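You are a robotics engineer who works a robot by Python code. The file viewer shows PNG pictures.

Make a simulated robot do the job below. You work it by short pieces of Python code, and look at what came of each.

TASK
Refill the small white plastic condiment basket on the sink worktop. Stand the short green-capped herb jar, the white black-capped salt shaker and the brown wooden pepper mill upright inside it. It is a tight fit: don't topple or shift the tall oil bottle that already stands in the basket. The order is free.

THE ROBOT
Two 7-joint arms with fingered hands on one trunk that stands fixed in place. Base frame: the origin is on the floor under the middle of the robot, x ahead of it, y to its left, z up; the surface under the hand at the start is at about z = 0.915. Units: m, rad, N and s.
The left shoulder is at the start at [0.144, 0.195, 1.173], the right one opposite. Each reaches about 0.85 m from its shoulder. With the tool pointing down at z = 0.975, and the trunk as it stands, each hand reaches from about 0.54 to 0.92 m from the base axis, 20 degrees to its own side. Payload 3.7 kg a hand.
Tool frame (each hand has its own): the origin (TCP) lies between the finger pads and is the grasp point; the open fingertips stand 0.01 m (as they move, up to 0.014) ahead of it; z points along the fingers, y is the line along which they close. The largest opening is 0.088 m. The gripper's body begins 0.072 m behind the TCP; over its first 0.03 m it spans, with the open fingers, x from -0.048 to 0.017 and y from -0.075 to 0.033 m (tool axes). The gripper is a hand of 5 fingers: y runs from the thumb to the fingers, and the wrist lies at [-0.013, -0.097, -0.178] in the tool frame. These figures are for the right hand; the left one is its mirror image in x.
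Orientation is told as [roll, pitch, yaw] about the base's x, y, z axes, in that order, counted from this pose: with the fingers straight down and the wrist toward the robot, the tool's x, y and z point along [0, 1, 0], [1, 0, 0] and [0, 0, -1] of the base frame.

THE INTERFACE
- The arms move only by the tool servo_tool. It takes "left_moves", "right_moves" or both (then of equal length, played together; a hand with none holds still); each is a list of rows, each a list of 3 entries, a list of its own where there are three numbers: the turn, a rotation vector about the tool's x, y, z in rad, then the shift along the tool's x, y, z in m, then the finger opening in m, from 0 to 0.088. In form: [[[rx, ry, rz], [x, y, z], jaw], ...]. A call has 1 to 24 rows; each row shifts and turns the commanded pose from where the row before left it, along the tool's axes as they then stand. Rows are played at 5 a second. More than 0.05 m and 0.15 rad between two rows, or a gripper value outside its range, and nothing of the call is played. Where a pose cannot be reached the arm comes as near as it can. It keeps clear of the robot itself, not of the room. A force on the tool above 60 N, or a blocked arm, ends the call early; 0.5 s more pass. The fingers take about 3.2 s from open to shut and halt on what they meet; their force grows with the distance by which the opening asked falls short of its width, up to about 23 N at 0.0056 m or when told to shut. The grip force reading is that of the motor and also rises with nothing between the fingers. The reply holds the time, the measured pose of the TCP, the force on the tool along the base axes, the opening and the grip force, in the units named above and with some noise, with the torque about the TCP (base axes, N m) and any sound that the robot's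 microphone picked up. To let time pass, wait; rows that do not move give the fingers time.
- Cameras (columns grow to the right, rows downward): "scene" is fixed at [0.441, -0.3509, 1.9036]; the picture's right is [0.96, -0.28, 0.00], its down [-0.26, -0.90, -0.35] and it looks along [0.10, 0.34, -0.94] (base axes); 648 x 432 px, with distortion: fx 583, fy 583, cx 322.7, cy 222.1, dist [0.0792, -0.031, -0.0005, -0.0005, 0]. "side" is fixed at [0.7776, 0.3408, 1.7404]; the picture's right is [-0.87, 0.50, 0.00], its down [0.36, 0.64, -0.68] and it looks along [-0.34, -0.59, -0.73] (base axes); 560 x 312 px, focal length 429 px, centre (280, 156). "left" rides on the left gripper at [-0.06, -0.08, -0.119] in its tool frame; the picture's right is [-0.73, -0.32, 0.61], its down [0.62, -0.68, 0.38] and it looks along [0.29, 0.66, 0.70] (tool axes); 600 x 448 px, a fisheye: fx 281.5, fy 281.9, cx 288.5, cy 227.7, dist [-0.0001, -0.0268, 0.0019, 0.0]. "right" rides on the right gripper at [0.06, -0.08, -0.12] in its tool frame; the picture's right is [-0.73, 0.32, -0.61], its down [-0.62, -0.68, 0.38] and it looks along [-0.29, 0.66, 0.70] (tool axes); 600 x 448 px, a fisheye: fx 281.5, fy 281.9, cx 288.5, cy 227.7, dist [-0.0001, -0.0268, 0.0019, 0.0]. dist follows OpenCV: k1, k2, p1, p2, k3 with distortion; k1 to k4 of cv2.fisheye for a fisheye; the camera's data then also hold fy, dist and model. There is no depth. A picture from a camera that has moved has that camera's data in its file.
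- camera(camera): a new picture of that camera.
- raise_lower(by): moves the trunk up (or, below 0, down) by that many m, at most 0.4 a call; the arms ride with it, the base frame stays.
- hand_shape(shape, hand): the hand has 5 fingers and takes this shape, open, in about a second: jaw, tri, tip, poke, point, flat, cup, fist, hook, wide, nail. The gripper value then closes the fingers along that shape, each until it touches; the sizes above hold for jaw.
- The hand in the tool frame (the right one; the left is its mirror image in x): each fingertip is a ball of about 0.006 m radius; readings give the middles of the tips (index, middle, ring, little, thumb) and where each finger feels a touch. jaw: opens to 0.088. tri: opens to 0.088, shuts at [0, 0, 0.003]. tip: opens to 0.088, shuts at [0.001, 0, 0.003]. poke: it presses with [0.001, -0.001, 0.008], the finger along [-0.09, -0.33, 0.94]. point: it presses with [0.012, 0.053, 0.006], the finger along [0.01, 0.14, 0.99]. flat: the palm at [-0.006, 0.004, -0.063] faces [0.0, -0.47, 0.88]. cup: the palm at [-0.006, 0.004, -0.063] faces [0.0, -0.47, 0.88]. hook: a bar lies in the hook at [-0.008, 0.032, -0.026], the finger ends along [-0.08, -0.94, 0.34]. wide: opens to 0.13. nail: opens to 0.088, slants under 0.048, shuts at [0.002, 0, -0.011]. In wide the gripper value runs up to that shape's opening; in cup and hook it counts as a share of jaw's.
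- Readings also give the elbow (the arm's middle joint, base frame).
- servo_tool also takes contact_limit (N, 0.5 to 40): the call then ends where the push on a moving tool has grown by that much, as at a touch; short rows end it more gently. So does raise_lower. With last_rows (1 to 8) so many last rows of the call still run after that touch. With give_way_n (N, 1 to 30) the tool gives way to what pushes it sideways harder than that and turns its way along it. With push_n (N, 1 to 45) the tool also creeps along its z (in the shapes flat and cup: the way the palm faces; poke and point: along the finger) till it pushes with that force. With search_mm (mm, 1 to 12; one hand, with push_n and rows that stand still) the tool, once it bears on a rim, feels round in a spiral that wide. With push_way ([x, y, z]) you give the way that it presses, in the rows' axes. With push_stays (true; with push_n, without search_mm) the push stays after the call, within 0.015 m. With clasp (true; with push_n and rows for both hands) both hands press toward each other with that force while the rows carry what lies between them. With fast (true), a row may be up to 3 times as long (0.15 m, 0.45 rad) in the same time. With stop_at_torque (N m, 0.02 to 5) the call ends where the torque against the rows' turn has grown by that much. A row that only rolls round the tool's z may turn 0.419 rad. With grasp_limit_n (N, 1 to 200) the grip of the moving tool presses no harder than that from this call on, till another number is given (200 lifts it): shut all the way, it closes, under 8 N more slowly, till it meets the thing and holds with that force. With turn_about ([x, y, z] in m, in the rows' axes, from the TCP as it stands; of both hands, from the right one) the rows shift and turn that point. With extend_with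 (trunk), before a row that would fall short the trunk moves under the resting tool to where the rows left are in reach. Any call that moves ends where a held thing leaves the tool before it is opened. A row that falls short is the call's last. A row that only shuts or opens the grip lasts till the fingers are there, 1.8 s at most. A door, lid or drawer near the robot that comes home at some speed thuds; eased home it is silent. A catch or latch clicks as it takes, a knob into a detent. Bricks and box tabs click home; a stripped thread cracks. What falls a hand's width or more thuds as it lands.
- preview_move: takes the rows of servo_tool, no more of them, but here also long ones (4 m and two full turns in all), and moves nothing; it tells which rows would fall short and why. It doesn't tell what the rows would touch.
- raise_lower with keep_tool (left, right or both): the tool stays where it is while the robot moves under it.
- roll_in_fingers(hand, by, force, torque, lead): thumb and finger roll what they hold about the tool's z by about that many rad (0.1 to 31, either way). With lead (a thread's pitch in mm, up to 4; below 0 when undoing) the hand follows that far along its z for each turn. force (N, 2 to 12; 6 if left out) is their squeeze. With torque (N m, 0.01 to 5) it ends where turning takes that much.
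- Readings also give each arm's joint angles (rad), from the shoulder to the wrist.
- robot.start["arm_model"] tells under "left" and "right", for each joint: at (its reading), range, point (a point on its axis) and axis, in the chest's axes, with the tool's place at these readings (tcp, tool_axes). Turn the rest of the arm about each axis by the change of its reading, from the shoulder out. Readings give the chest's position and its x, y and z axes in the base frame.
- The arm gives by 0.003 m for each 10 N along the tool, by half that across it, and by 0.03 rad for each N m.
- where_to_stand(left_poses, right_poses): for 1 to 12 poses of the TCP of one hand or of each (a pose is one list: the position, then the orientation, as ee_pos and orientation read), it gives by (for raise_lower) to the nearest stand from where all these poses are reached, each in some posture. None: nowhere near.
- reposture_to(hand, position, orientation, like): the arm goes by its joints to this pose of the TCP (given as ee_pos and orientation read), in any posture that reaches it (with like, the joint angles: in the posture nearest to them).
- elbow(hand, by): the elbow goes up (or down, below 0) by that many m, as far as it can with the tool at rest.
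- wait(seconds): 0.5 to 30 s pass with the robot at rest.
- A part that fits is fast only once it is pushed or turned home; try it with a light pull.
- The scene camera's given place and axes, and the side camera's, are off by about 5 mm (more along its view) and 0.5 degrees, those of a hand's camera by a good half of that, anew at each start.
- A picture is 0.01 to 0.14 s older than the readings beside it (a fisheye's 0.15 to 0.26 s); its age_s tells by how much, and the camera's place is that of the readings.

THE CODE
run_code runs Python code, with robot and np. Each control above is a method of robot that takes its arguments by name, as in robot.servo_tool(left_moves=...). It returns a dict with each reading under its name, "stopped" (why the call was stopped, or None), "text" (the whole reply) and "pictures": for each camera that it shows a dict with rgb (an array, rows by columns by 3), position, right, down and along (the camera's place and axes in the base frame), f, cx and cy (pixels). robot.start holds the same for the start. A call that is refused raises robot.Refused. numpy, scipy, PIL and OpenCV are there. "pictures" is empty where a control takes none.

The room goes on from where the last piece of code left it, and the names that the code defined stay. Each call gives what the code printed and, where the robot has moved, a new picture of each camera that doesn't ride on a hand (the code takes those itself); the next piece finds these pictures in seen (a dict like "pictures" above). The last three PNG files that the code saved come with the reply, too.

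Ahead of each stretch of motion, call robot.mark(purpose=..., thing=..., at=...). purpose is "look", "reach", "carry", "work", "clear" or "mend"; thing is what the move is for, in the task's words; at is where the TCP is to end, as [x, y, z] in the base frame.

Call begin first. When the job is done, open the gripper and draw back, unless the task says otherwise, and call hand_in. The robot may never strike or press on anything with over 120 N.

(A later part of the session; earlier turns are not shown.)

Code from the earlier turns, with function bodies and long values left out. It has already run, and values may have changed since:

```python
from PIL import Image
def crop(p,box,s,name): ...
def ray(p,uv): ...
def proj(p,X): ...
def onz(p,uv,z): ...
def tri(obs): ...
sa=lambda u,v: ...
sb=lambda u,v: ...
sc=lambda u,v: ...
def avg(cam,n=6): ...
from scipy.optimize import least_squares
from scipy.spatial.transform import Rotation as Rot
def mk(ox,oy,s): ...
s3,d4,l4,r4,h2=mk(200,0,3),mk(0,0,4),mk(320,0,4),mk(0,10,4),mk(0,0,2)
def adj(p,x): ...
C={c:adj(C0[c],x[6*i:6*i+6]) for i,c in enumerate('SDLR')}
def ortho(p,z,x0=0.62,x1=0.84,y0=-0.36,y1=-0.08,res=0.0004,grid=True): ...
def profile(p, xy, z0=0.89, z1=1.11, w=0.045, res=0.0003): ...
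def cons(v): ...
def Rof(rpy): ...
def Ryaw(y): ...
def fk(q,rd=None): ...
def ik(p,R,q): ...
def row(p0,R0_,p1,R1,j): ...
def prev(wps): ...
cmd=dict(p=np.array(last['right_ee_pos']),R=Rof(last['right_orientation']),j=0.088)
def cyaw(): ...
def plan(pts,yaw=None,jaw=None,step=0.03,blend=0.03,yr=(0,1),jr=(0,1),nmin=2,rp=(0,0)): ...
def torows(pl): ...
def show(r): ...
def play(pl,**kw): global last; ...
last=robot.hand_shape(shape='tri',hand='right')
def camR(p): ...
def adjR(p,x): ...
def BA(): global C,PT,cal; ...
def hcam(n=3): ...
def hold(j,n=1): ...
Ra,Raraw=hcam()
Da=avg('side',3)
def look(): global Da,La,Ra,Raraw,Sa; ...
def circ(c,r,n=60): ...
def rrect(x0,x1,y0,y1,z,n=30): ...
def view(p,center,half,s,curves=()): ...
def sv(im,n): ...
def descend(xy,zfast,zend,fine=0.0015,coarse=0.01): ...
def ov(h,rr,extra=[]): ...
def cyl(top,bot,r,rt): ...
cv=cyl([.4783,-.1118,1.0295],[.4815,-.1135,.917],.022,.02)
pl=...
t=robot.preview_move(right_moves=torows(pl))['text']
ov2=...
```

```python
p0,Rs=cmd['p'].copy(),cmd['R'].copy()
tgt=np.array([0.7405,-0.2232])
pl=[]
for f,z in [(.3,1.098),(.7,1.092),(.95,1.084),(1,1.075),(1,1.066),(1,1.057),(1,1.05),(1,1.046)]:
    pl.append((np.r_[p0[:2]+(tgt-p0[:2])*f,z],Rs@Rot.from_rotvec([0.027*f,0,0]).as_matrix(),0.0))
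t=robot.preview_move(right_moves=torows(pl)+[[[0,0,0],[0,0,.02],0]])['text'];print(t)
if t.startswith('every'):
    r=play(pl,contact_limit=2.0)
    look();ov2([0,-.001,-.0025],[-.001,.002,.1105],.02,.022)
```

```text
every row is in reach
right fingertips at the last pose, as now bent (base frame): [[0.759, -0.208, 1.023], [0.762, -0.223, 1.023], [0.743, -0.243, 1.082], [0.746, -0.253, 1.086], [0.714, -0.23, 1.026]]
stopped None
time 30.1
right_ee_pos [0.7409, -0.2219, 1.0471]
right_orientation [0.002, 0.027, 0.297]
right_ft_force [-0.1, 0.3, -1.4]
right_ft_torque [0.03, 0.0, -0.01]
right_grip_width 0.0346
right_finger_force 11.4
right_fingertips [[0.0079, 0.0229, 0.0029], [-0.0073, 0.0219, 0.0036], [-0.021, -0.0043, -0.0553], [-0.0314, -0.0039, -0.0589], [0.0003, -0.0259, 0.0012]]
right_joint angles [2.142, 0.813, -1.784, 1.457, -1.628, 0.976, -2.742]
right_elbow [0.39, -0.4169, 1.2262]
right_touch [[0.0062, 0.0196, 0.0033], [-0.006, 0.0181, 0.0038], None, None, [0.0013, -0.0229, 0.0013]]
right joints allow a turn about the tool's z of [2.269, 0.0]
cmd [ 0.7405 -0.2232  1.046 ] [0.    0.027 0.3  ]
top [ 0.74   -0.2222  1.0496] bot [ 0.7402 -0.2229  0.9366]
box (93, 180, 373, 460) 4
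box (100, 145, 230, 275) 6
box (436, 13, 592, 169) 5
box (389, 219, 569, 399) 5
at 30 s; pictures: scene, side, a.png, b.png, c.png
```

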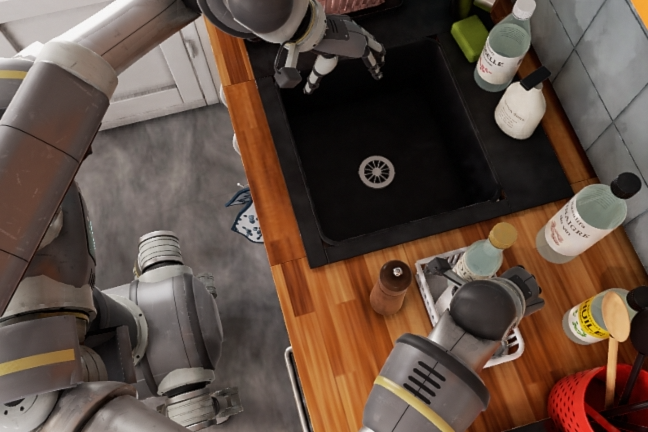

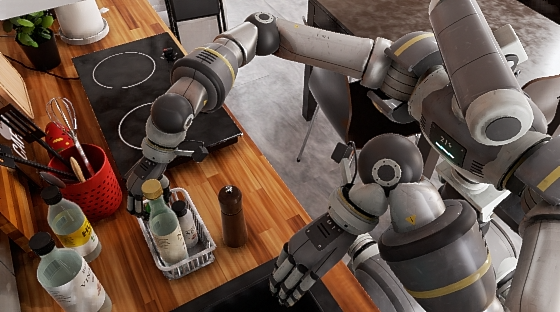

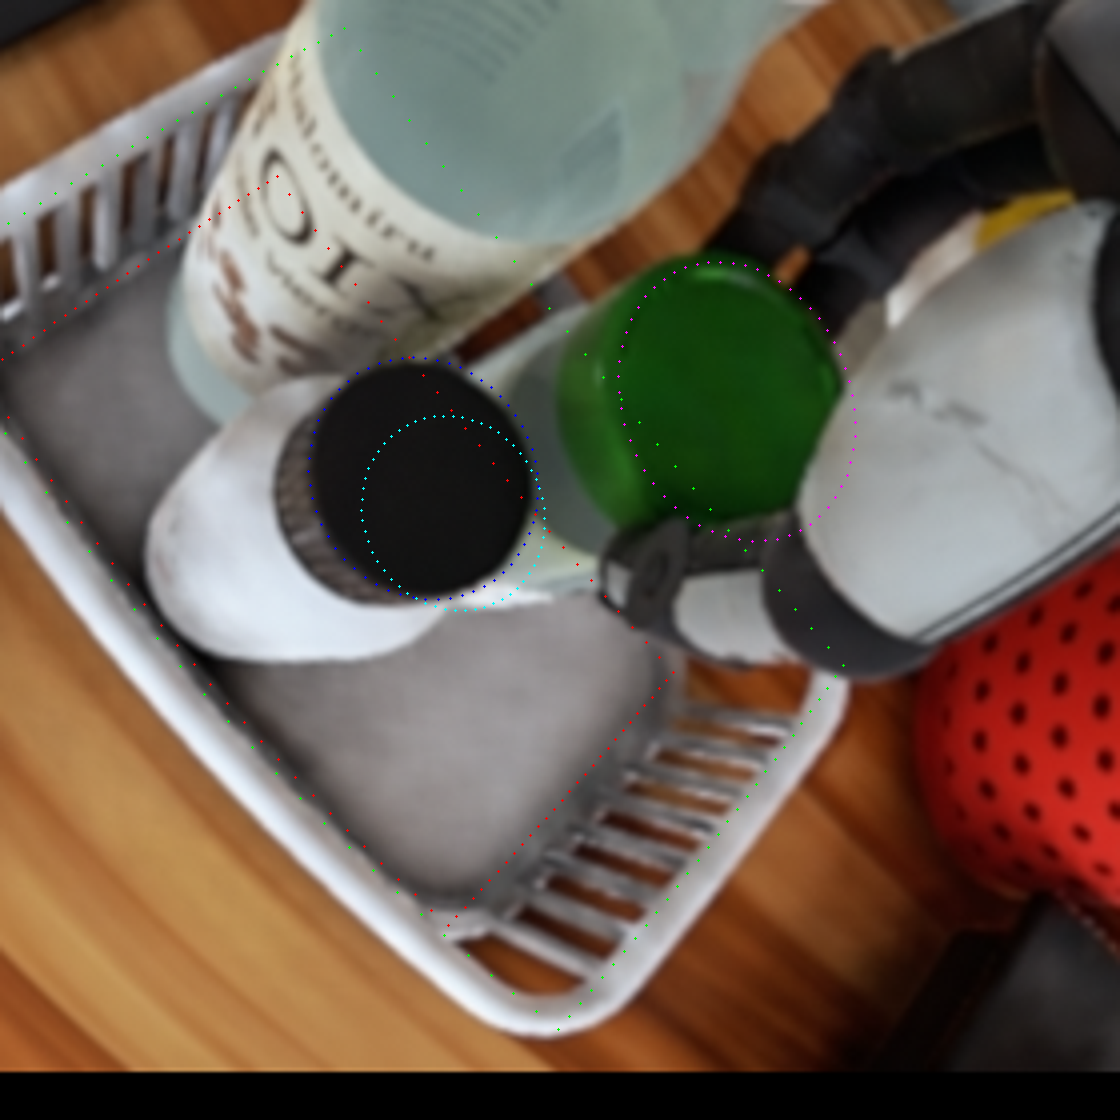

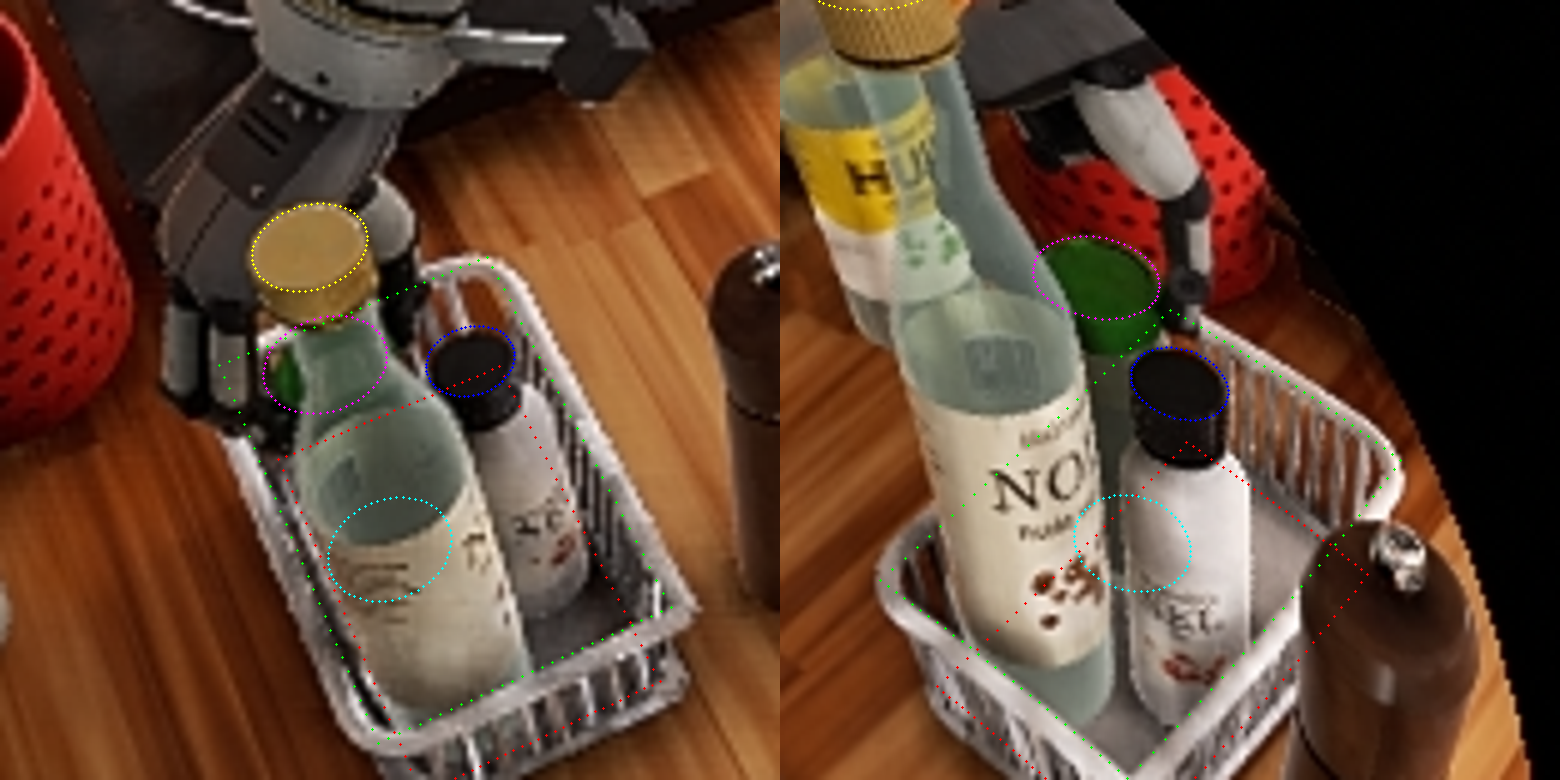

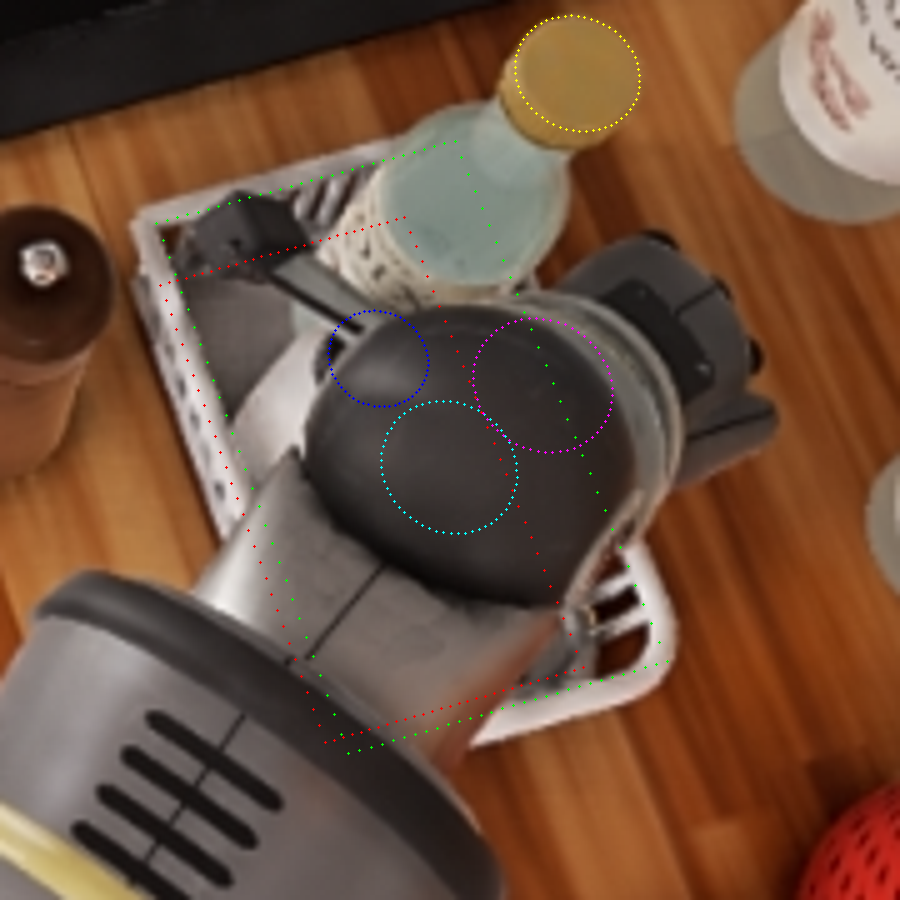

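```python
r=play(descend([0.7400,-0.2232],1.034,1.024,coarse=0.006),contact_limit=2.0)
look();ov2([0,-.001,-.0025],[-.001,.002,.1105],.02,.022)
```

```text
stopped stopped in row 9 (right hand): the force on the tool changed by as much as was asked; the commanded pose now lies on the row's line, as far along as the tool got
time 32.6
right_ee_pos [0.7399, -0.2235, 1.0291]
right_orientation [0.002, 0.027, 0.297]
right_ft_force [-0.6, 0.6, -0.4]
right_ft_torque [0.03, 0.02, 0.01]
right_grip_width 0.0346
right_finger_force 12.2
right_fingertips [[0.0074, 0.0227, 0.0032], [-0.0072, 0.0211, 0.0024], [-0.021, -0.0043, -0.0553], [-0.0314, -0.0039, -0.0589], [-0.0004, -0.0265, 0.0034]]
right_joint angles [2.131, 0.817, -1.819, 1.466, -1.639, 0.932, -2.728]
right_elbow [0.39, -0.4161, 1.2225]
right_touch [[0.006, 0.0188, 0.0023], [-0.006, 0.0181, 0.0034], None, None, [0.0009, -0.0226, 0.0018]]
right joints allow a turn about the tool's z of [2.269, -0.175]
stopped in row 9 (right hand) the force on the tool changed by as much as was asked; the commanded pose now lies on the row's line, as far along as the tool got
cmd [ 0.7399 -0.2235  1.0291] [0.002 0.027 0.297]
top [ 0.739  -0.2238  1.0316] bot [ 0.7392 -0.2245  0.9186]
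box (106, 175, 386, 455) 4
box (100, 145, 230, 275) 6
box (436, 13, 592, 169) 5
box (389, 219, 569, 399) 5
at 33 s; pictures: scene, side, a.png, b.png, c.png
```

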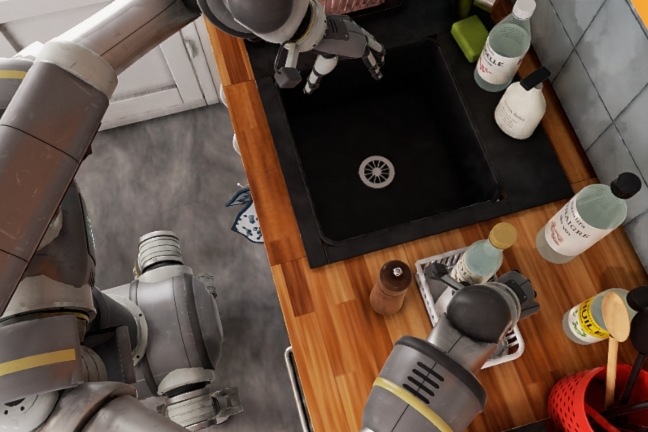

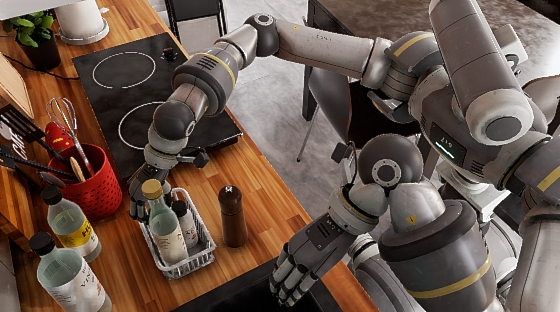

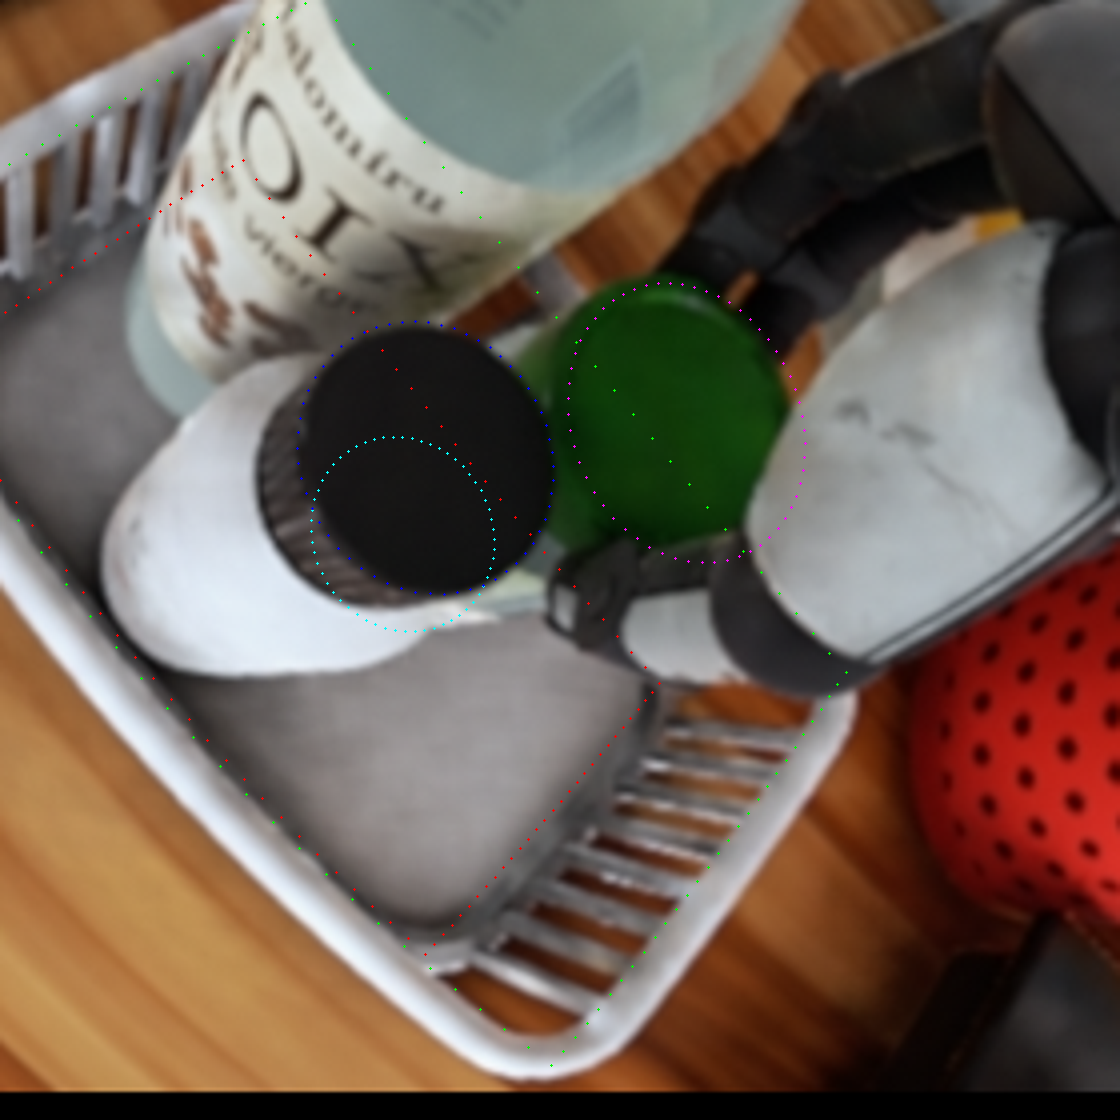

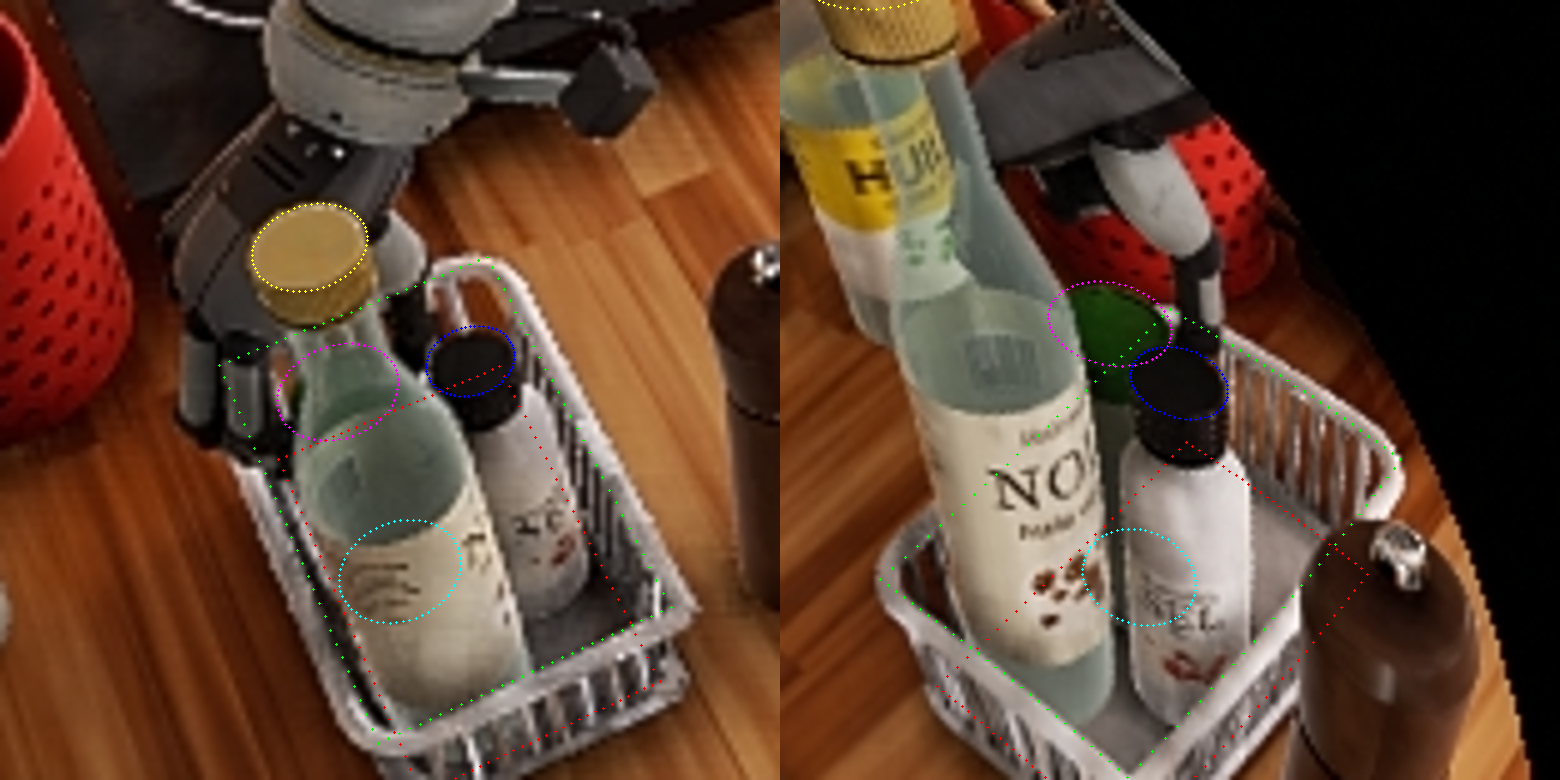

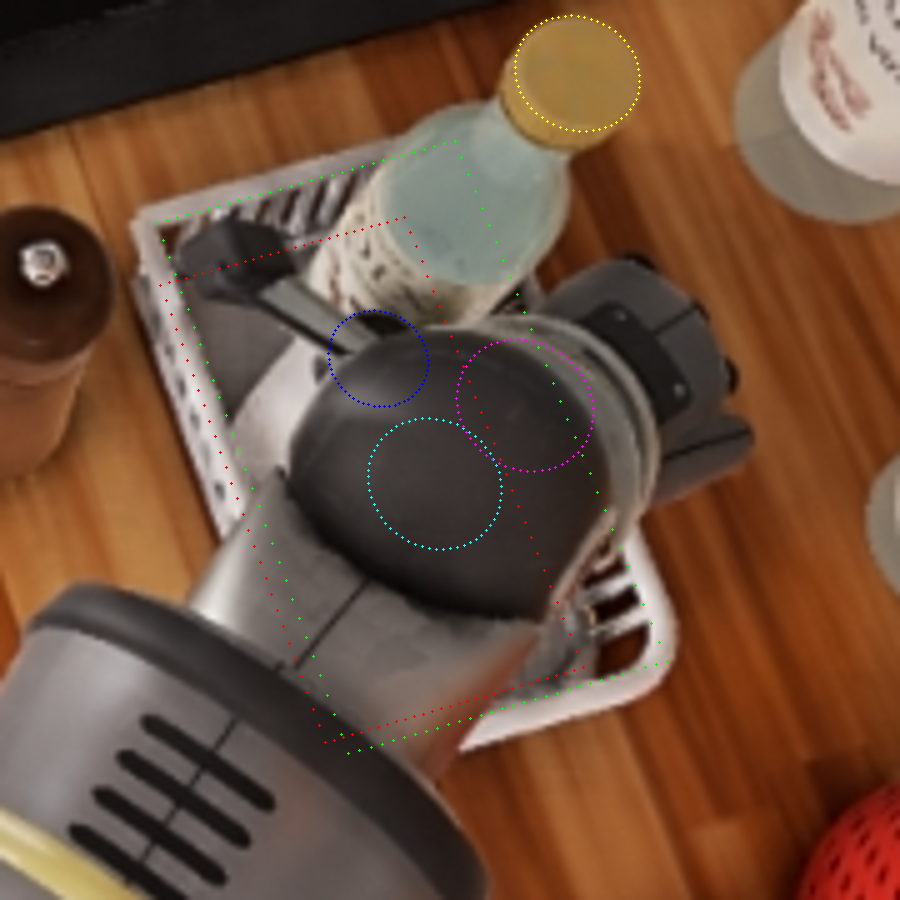

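```python
robot.mark(purpose='clear',thing='herb jar',at=[0.739,-0.226,1.09])
r=play(hold(0.055,2))
if r['stopped'] is None and r['right_grip_width']>0.046:
    robot.mark(purpose='reach',thing='pepper mill',at=[0.6055,-0.157,1.061])
    pl=plan([[.7399,-.2245,1.10],[.655,-.232,1.132],[.6055,-.157,1.132],[.6055,-.157,1.108]],yaw=-0.15,jaw=0.072,step=0.028,blend=[.035,.04,.02],jr=(0.35,0.8),yr=(0.2,0.8))
    t=robot.preview_move(right_moves=torows(pl))['text'];print(len(pl),t)
    if t.startswith('every'):
        r=play(pl+[pl[-1]])
        look()
        pp=PT['pep']
        cv=[circ([*pp[:2],1.067],.0235),circ([*pp[:2],.917],.028),circ(np.array(last['right_ee_pos'])*[1,1,0]+[0,0,1.091],.002),circ(pp,.007)]
        sv(view(Ra,pp-[0,0,.03],120,4,cv),'a.png')
        cv=[circ([.6975,-.2015,1.0475],.0145),circ([.7392,-.224,1.032],.02),rrect(.6665,.770,-.302,-.127,.9745),rrect(.674,.763,-.294,-.135,.919),circ([.7392,-.224,.92],.022),circ(PT['oil'],.016),circ([.7045,-.264,.919],.028)]
        c=[.715,-.23,1.0];sv(np.hstack([view(Da,c,65,6,cv),view(La,c,78,5,cv)]),'b.png');sv(view(Sa,c,90,5,cv),'c.png')
```

```text
stopped None
time 34.5
right_ee_pos [0.7399, -0.2235, 1.029]
right_orientation [0.002, 0.027, 0.297]
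right_ft_force [-0.8, 0.1, 0.0]
right_ft_torque [-0.01, -0.01, 0.0]
right_grip_width 0.0551
right_finger_force 0.1
right_fingertips [[0.0066, 0.0327, 0.0023], [-0.0068, 0.0343, 0.0032], [-0.0209, -0.006, -0.0465], [-0.0313, -0.005, -0.0538], [0.0008, -0.0348, 0.0034]]
right_joint angles [2.129, 0.817, -1.819, 1.468, -1.639, 0.93, -2.728]
right_elbow [0.39, -0.4161, 1.2225]
left_mean force [0.06, -0.03, -0.2]
right_mean force [0.04, 0.02, -0.31]
right joints allow a turn about the tool's z of [2.269, -0.175]
cmd [ 0.7399 -0.2235  1.0291] [0.002 0.027 0.297]
13 every row is in reach
right fingertips at the last pose, as now bent (base frame): [[0.638, -0.154, 1.104], [0.637, -0.168, 1.104], [0.596, -0.176, 1.154], [0.594, -0.185, 1.16], [0.57, -0.151, 1.104]]
stopped None
time 37.5
right_ee_pos [0.6041, -0.1553, 1.1068]
right_orientation [-0.001, -0.004, -0.149]
right_ft_force [-0.3, -0.2, -0.2]
right_ft_torque [-0.01, -0.01, -0.01]
right_grip_width 0.0719
right_finger_force 0.1
right_fingertips [[0.0067, 0.0419, 0.0025], [-0.0072, 0.0416, 0.0029], [-0.0209, -0.006, -0.0465], [-0.0307, -0.0069, -0.0514], [-0.0001, -0.0418, 0.0024]]
right_joint angles [2.414, 0.845, -1.834, 2.063, -1.847, 1.386, -1.752]
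right_elbow [0.3609, -0.4257, 1.2868]
right joints allow a turn about the tool's z of [5.236, -0.873]
cmd [ 0.6055 -0.157   1.108 ] [ 0.    0.   -0.15]
box (118, 175, 358, 415) 4
box (104, 146, 234, 276) 6
box (439, 20, 595, 176) 5
box (384, 222, 564, 402) 5
at 38 s; pictures: scene, side, a.png, b.png, c.png
```

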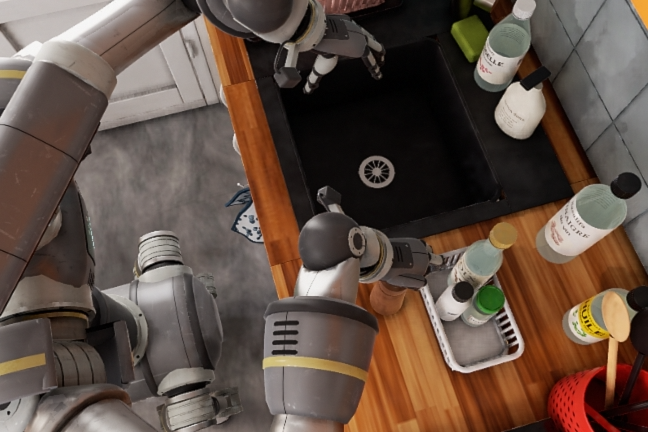

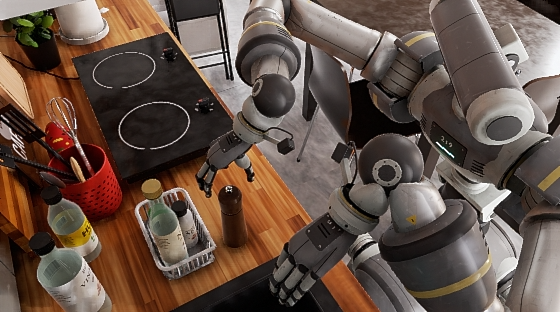

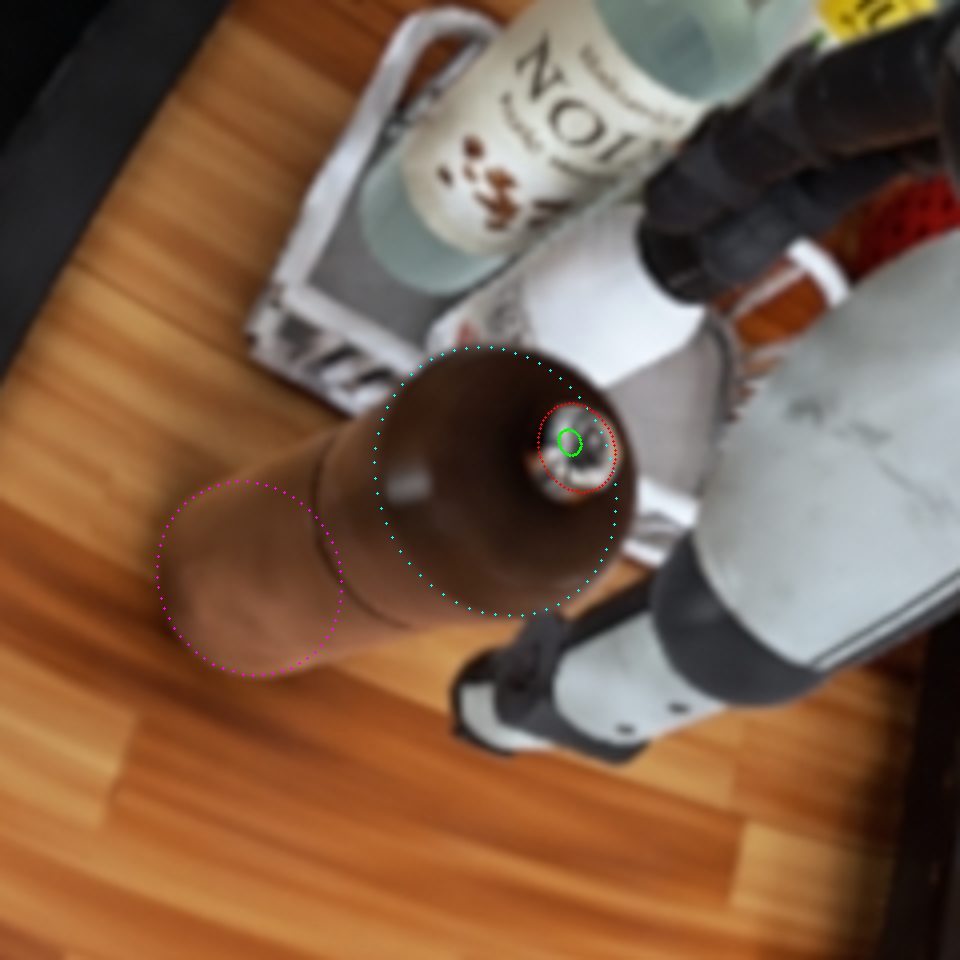

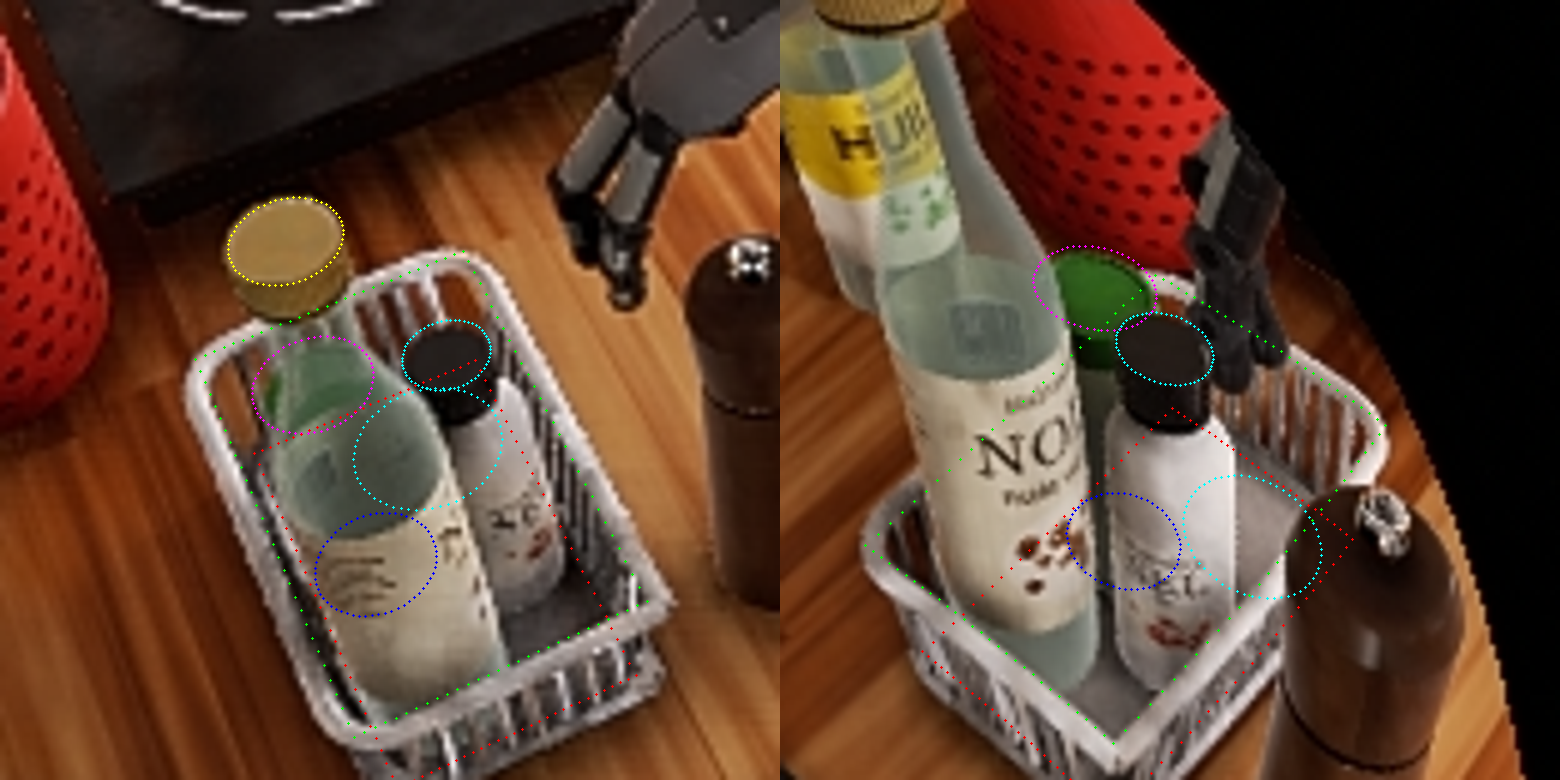

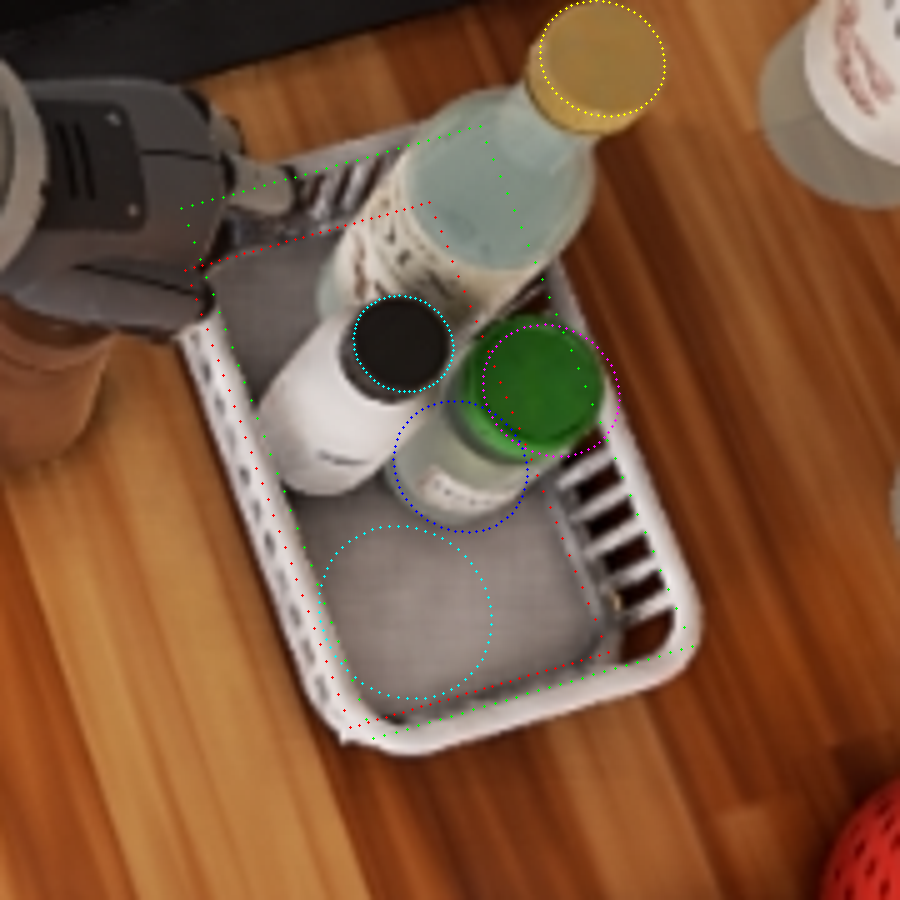

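```python
pl=plan([[.606,-.1578,1.061]],jaw=0.064,step=0.014)
pl+=[(pl[-1][0],pl[-1][1],0.0)]*2
r=play(pl,grasp_limit_n=15)
look()
pp=PT['pep']
cv=[circ([*pp[:2],1.067],.0235),circ([*pp[:2],.917],.028),circ(np.array(last['right_ee_pos'])*[1,1,0]+[0,0,1.091],.002),circ(pp,.007)]
sv(view(Ra,pp-[0,0,.05],130,4,cv),'a.png');sv(np.hstack([view(Da,pp-[0,0,.07],65,6,cv),view(La,pp-[0,0,.07],78,5,cv)]),'b.png')
```

```text
stopped None
time 41.3
right_ee_pos [0.6043, -0.1552, 1.0601]
right_orientation [-0.001, -0.004, -0.149]
right_ft_force [0.2, -0.2, 0.7]
right_ft_torque [-0.02, -0.03, -0.01]
right_grip_width 0.0371
right_finger_force 15.2
right_fingertips [[0.0079, 0.0199, 0.0035], [-0.0069, 0.0205, 0.0028], [-0.021, -0.0062, -0.0522], [-0.0311, -0.0058, -0.0565], [0.0, -0.0318, 0.0033]]
right_joint angles [2.328, 0.857, -1.874, 2.107, -1.962, 1.342, -1.686]
right_elbow [0.3652, -0.4277, 1.2659]
left_mean force [-0.01, 0.13, 0.27]
right_mean force [-0.07, 0.09, 0.39]
right_touch [[0.007, 0.0173, 0.0032], [-0.0062, 0.0166, 0.0027], None, None, [-0.0001, -0.0283, 0.002]]
right joints allow a turn about the tool's z of [5.236, -0.873]
cmd [ 0.606  -0.1578  1.061 ] [ 0.    0.   -0.15]
box (127, 152, 387, 412) 4
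box (166, 144, 296, 274) 6
box (475, 85, 631, 241) 5
at 41 s; pictures: scene, side, a.png, b.png
```

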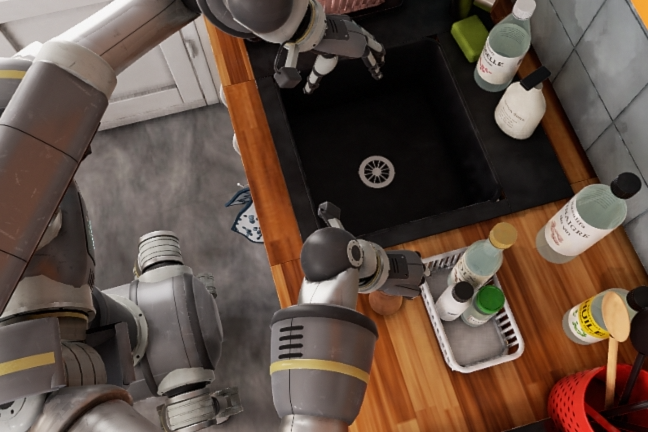

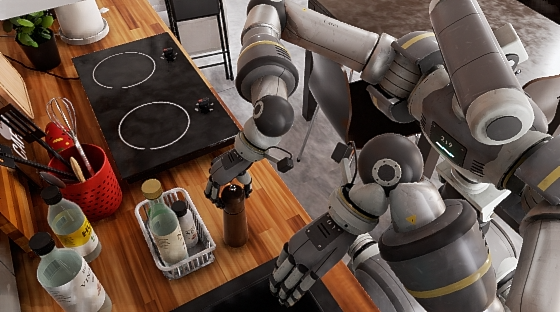

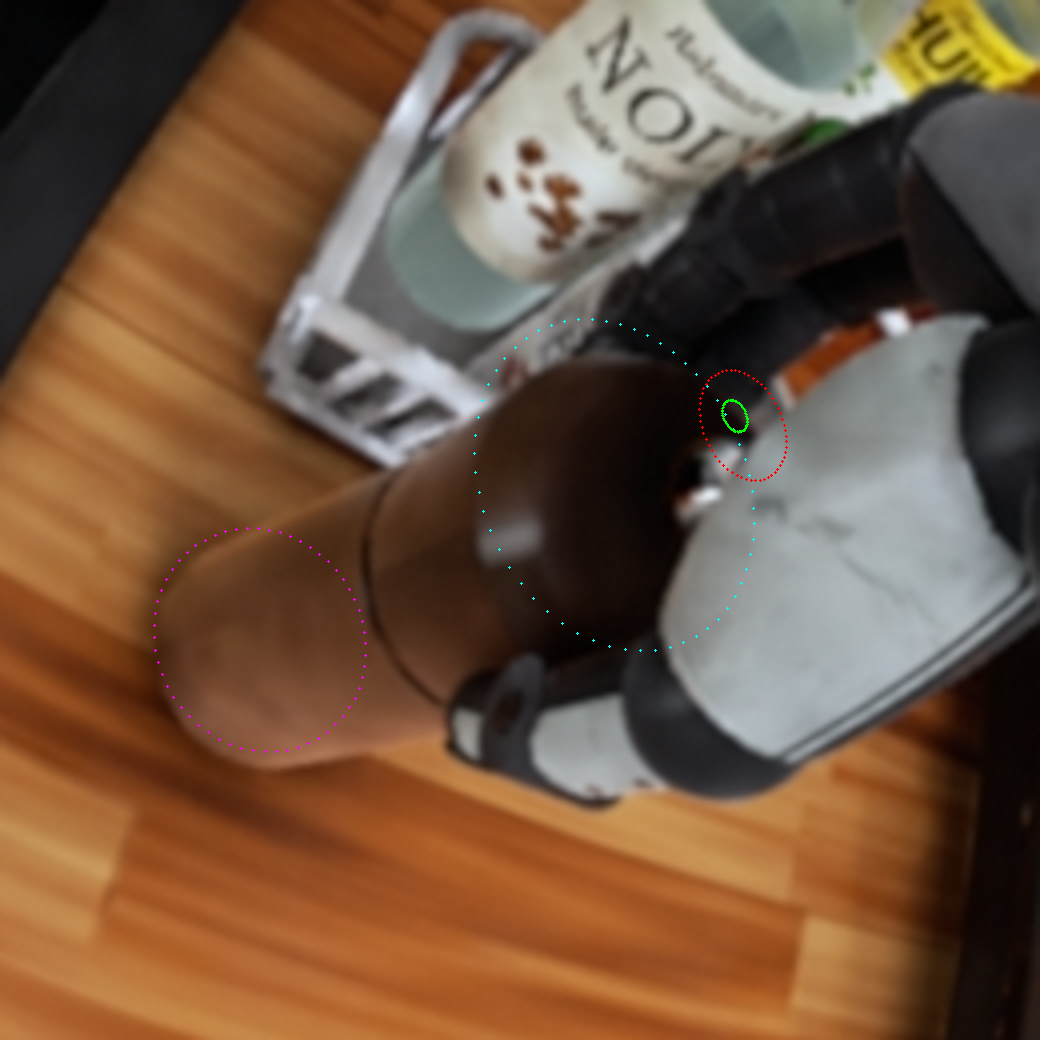

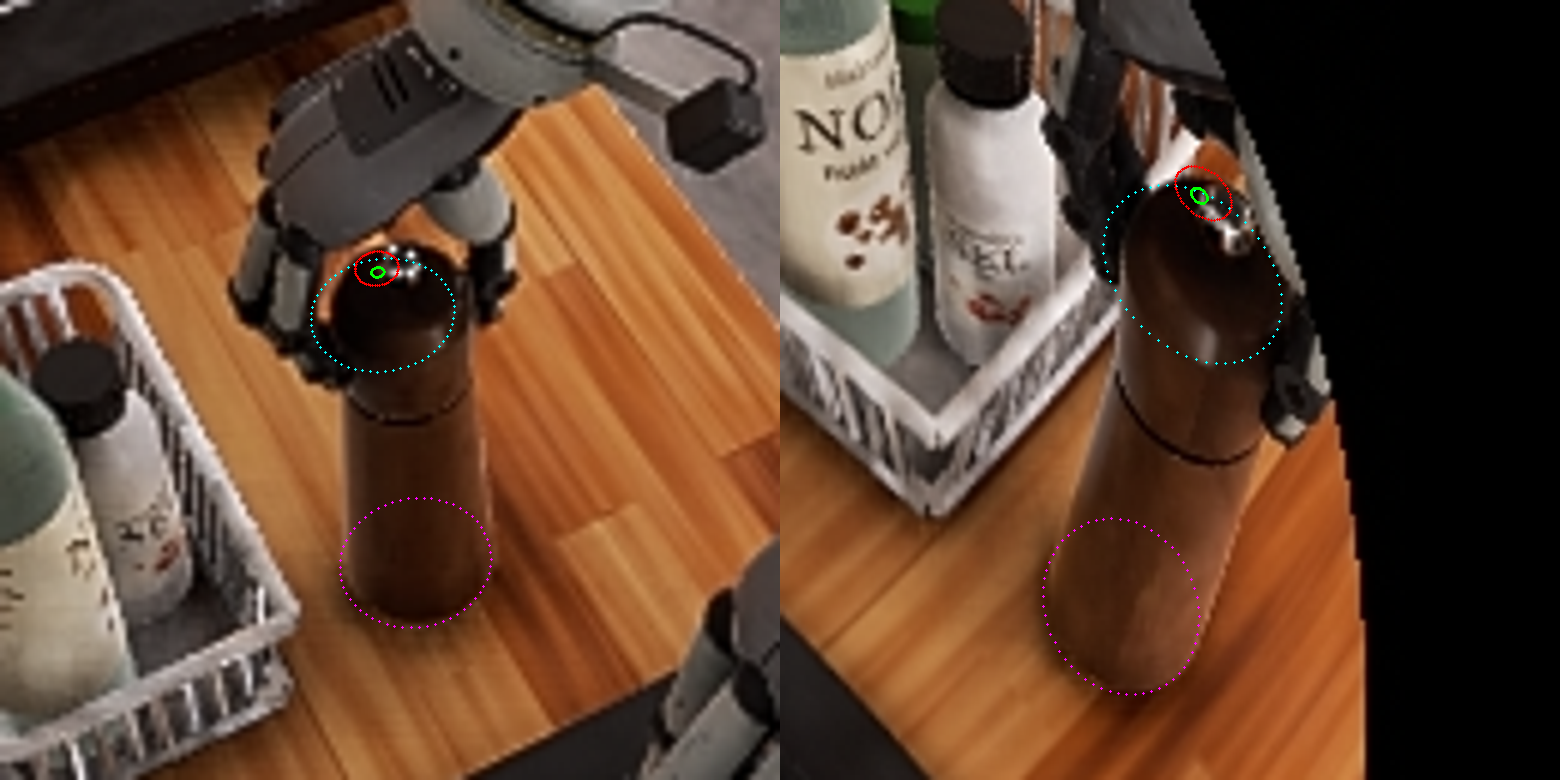

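```python
kn,e=tri([(Da,mk(166,144,6)(400,263)),(La,mk(475,85,5)(448,222))]);print(kn,e)
tp=np.array(last['right_ee_pos']);Rr=Rof(last['right_orientation']);print(Rr.T@(kn-tp))
# seam ring fit and silhouette fit
def ringfit(obs,r,x0):
    def res(x):
        o=[]
        for p,pts in obs:
            for uv in pts:
                X=onz(p,uv,x[2]);o.append(np.linalg.norm(X[:2]-x[:2])-r)
        return np.array(o)*1000
    s=least_squares(res,x0,x_scale=.001);return s.x,s.fun
ra,da,la=mk(127,152,4),mk(166,144,6),mk(475,85,5)
seam=ringfit([(Ra,[ra(393,474),ra(370,520),ra(365,570),ra(380,630),ra(410,675),ra(443,704)]),(Da,[da(352,402),da(370,417),da(398,423),da(440,414),da(466,392)]),(La,[la(1117-780,378),la(1135-780,420),la(1170-780,450),la(1215-780,463),la(1255-780,452)])],.0215,[.6,-.157,1.03]);print(seam)
base=ringfit([(Ra,[ra(160,620),ra(162,670),ra(185,722),ra(225,757),ra(270,769)]),(Da,[da(352,585),da(380,614),da(420,622),da(465,606)]),(La,[la(1050-780,600),la(1068-780,660),la(1110-780,692),la(1160-780,690)])],.0275,[.6,-.157,.92]);print(base)
print(Rr.T@(seam[0]-tp),Rr.T@(base[0]-tp))
cv=[circ(seam[0],.0215),circ(base[0],.0275),circ(kn,.007)]
sv(view(Ra,pp-[0,0,.05],130,4,cv),'a.png');sv(np.hstack([view(Da,pp-[0,0,.07],65,6,cv),view(La,pp-[0,0,.07],78,5,cv)]),'b.png');sv(view(Sa,pp-[0,0,.12],50,8,cv),'c.png')
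```

```text
[ 0.5962 -0.1555  1.0901] [array([0., 0.]), array([ 0. , -0.1])]
[-0.0016 -0.0079 -0.03  ]
(array([ 0.5982, -0.1574,  1.0309]), array([-0.0009, -0.4641, -0.5105, -0.1362,  0.4558,  1.3891, -0.0274,
        0.3192,  0.0442,  0.4659,  1.2908,  1.0079,  0.3732, -0.9618,
       -1.429 ,  0.0989]))
(array([ 0.6012, -0.1588,  0.9145]), array([-0.1322, -0.6729, -0.0365,  0.8927,  1.4848, -0.41  , -0.0874,
        0.0166, -0.075 ,  1.1155,  1.2192,  0.0316, -1.3881]))
[-0.0031 -0.0058  0.0292] [-0.0039 -0.0031  0.1456]
box (127, 152, 387, 412) 4
box (166, 144, 296, 274) 6
box (475, 85, 631, 241) 5
box (338, 241, 438, 341) 8
at 41 s; pictures: a.png, b.png, c.png
```

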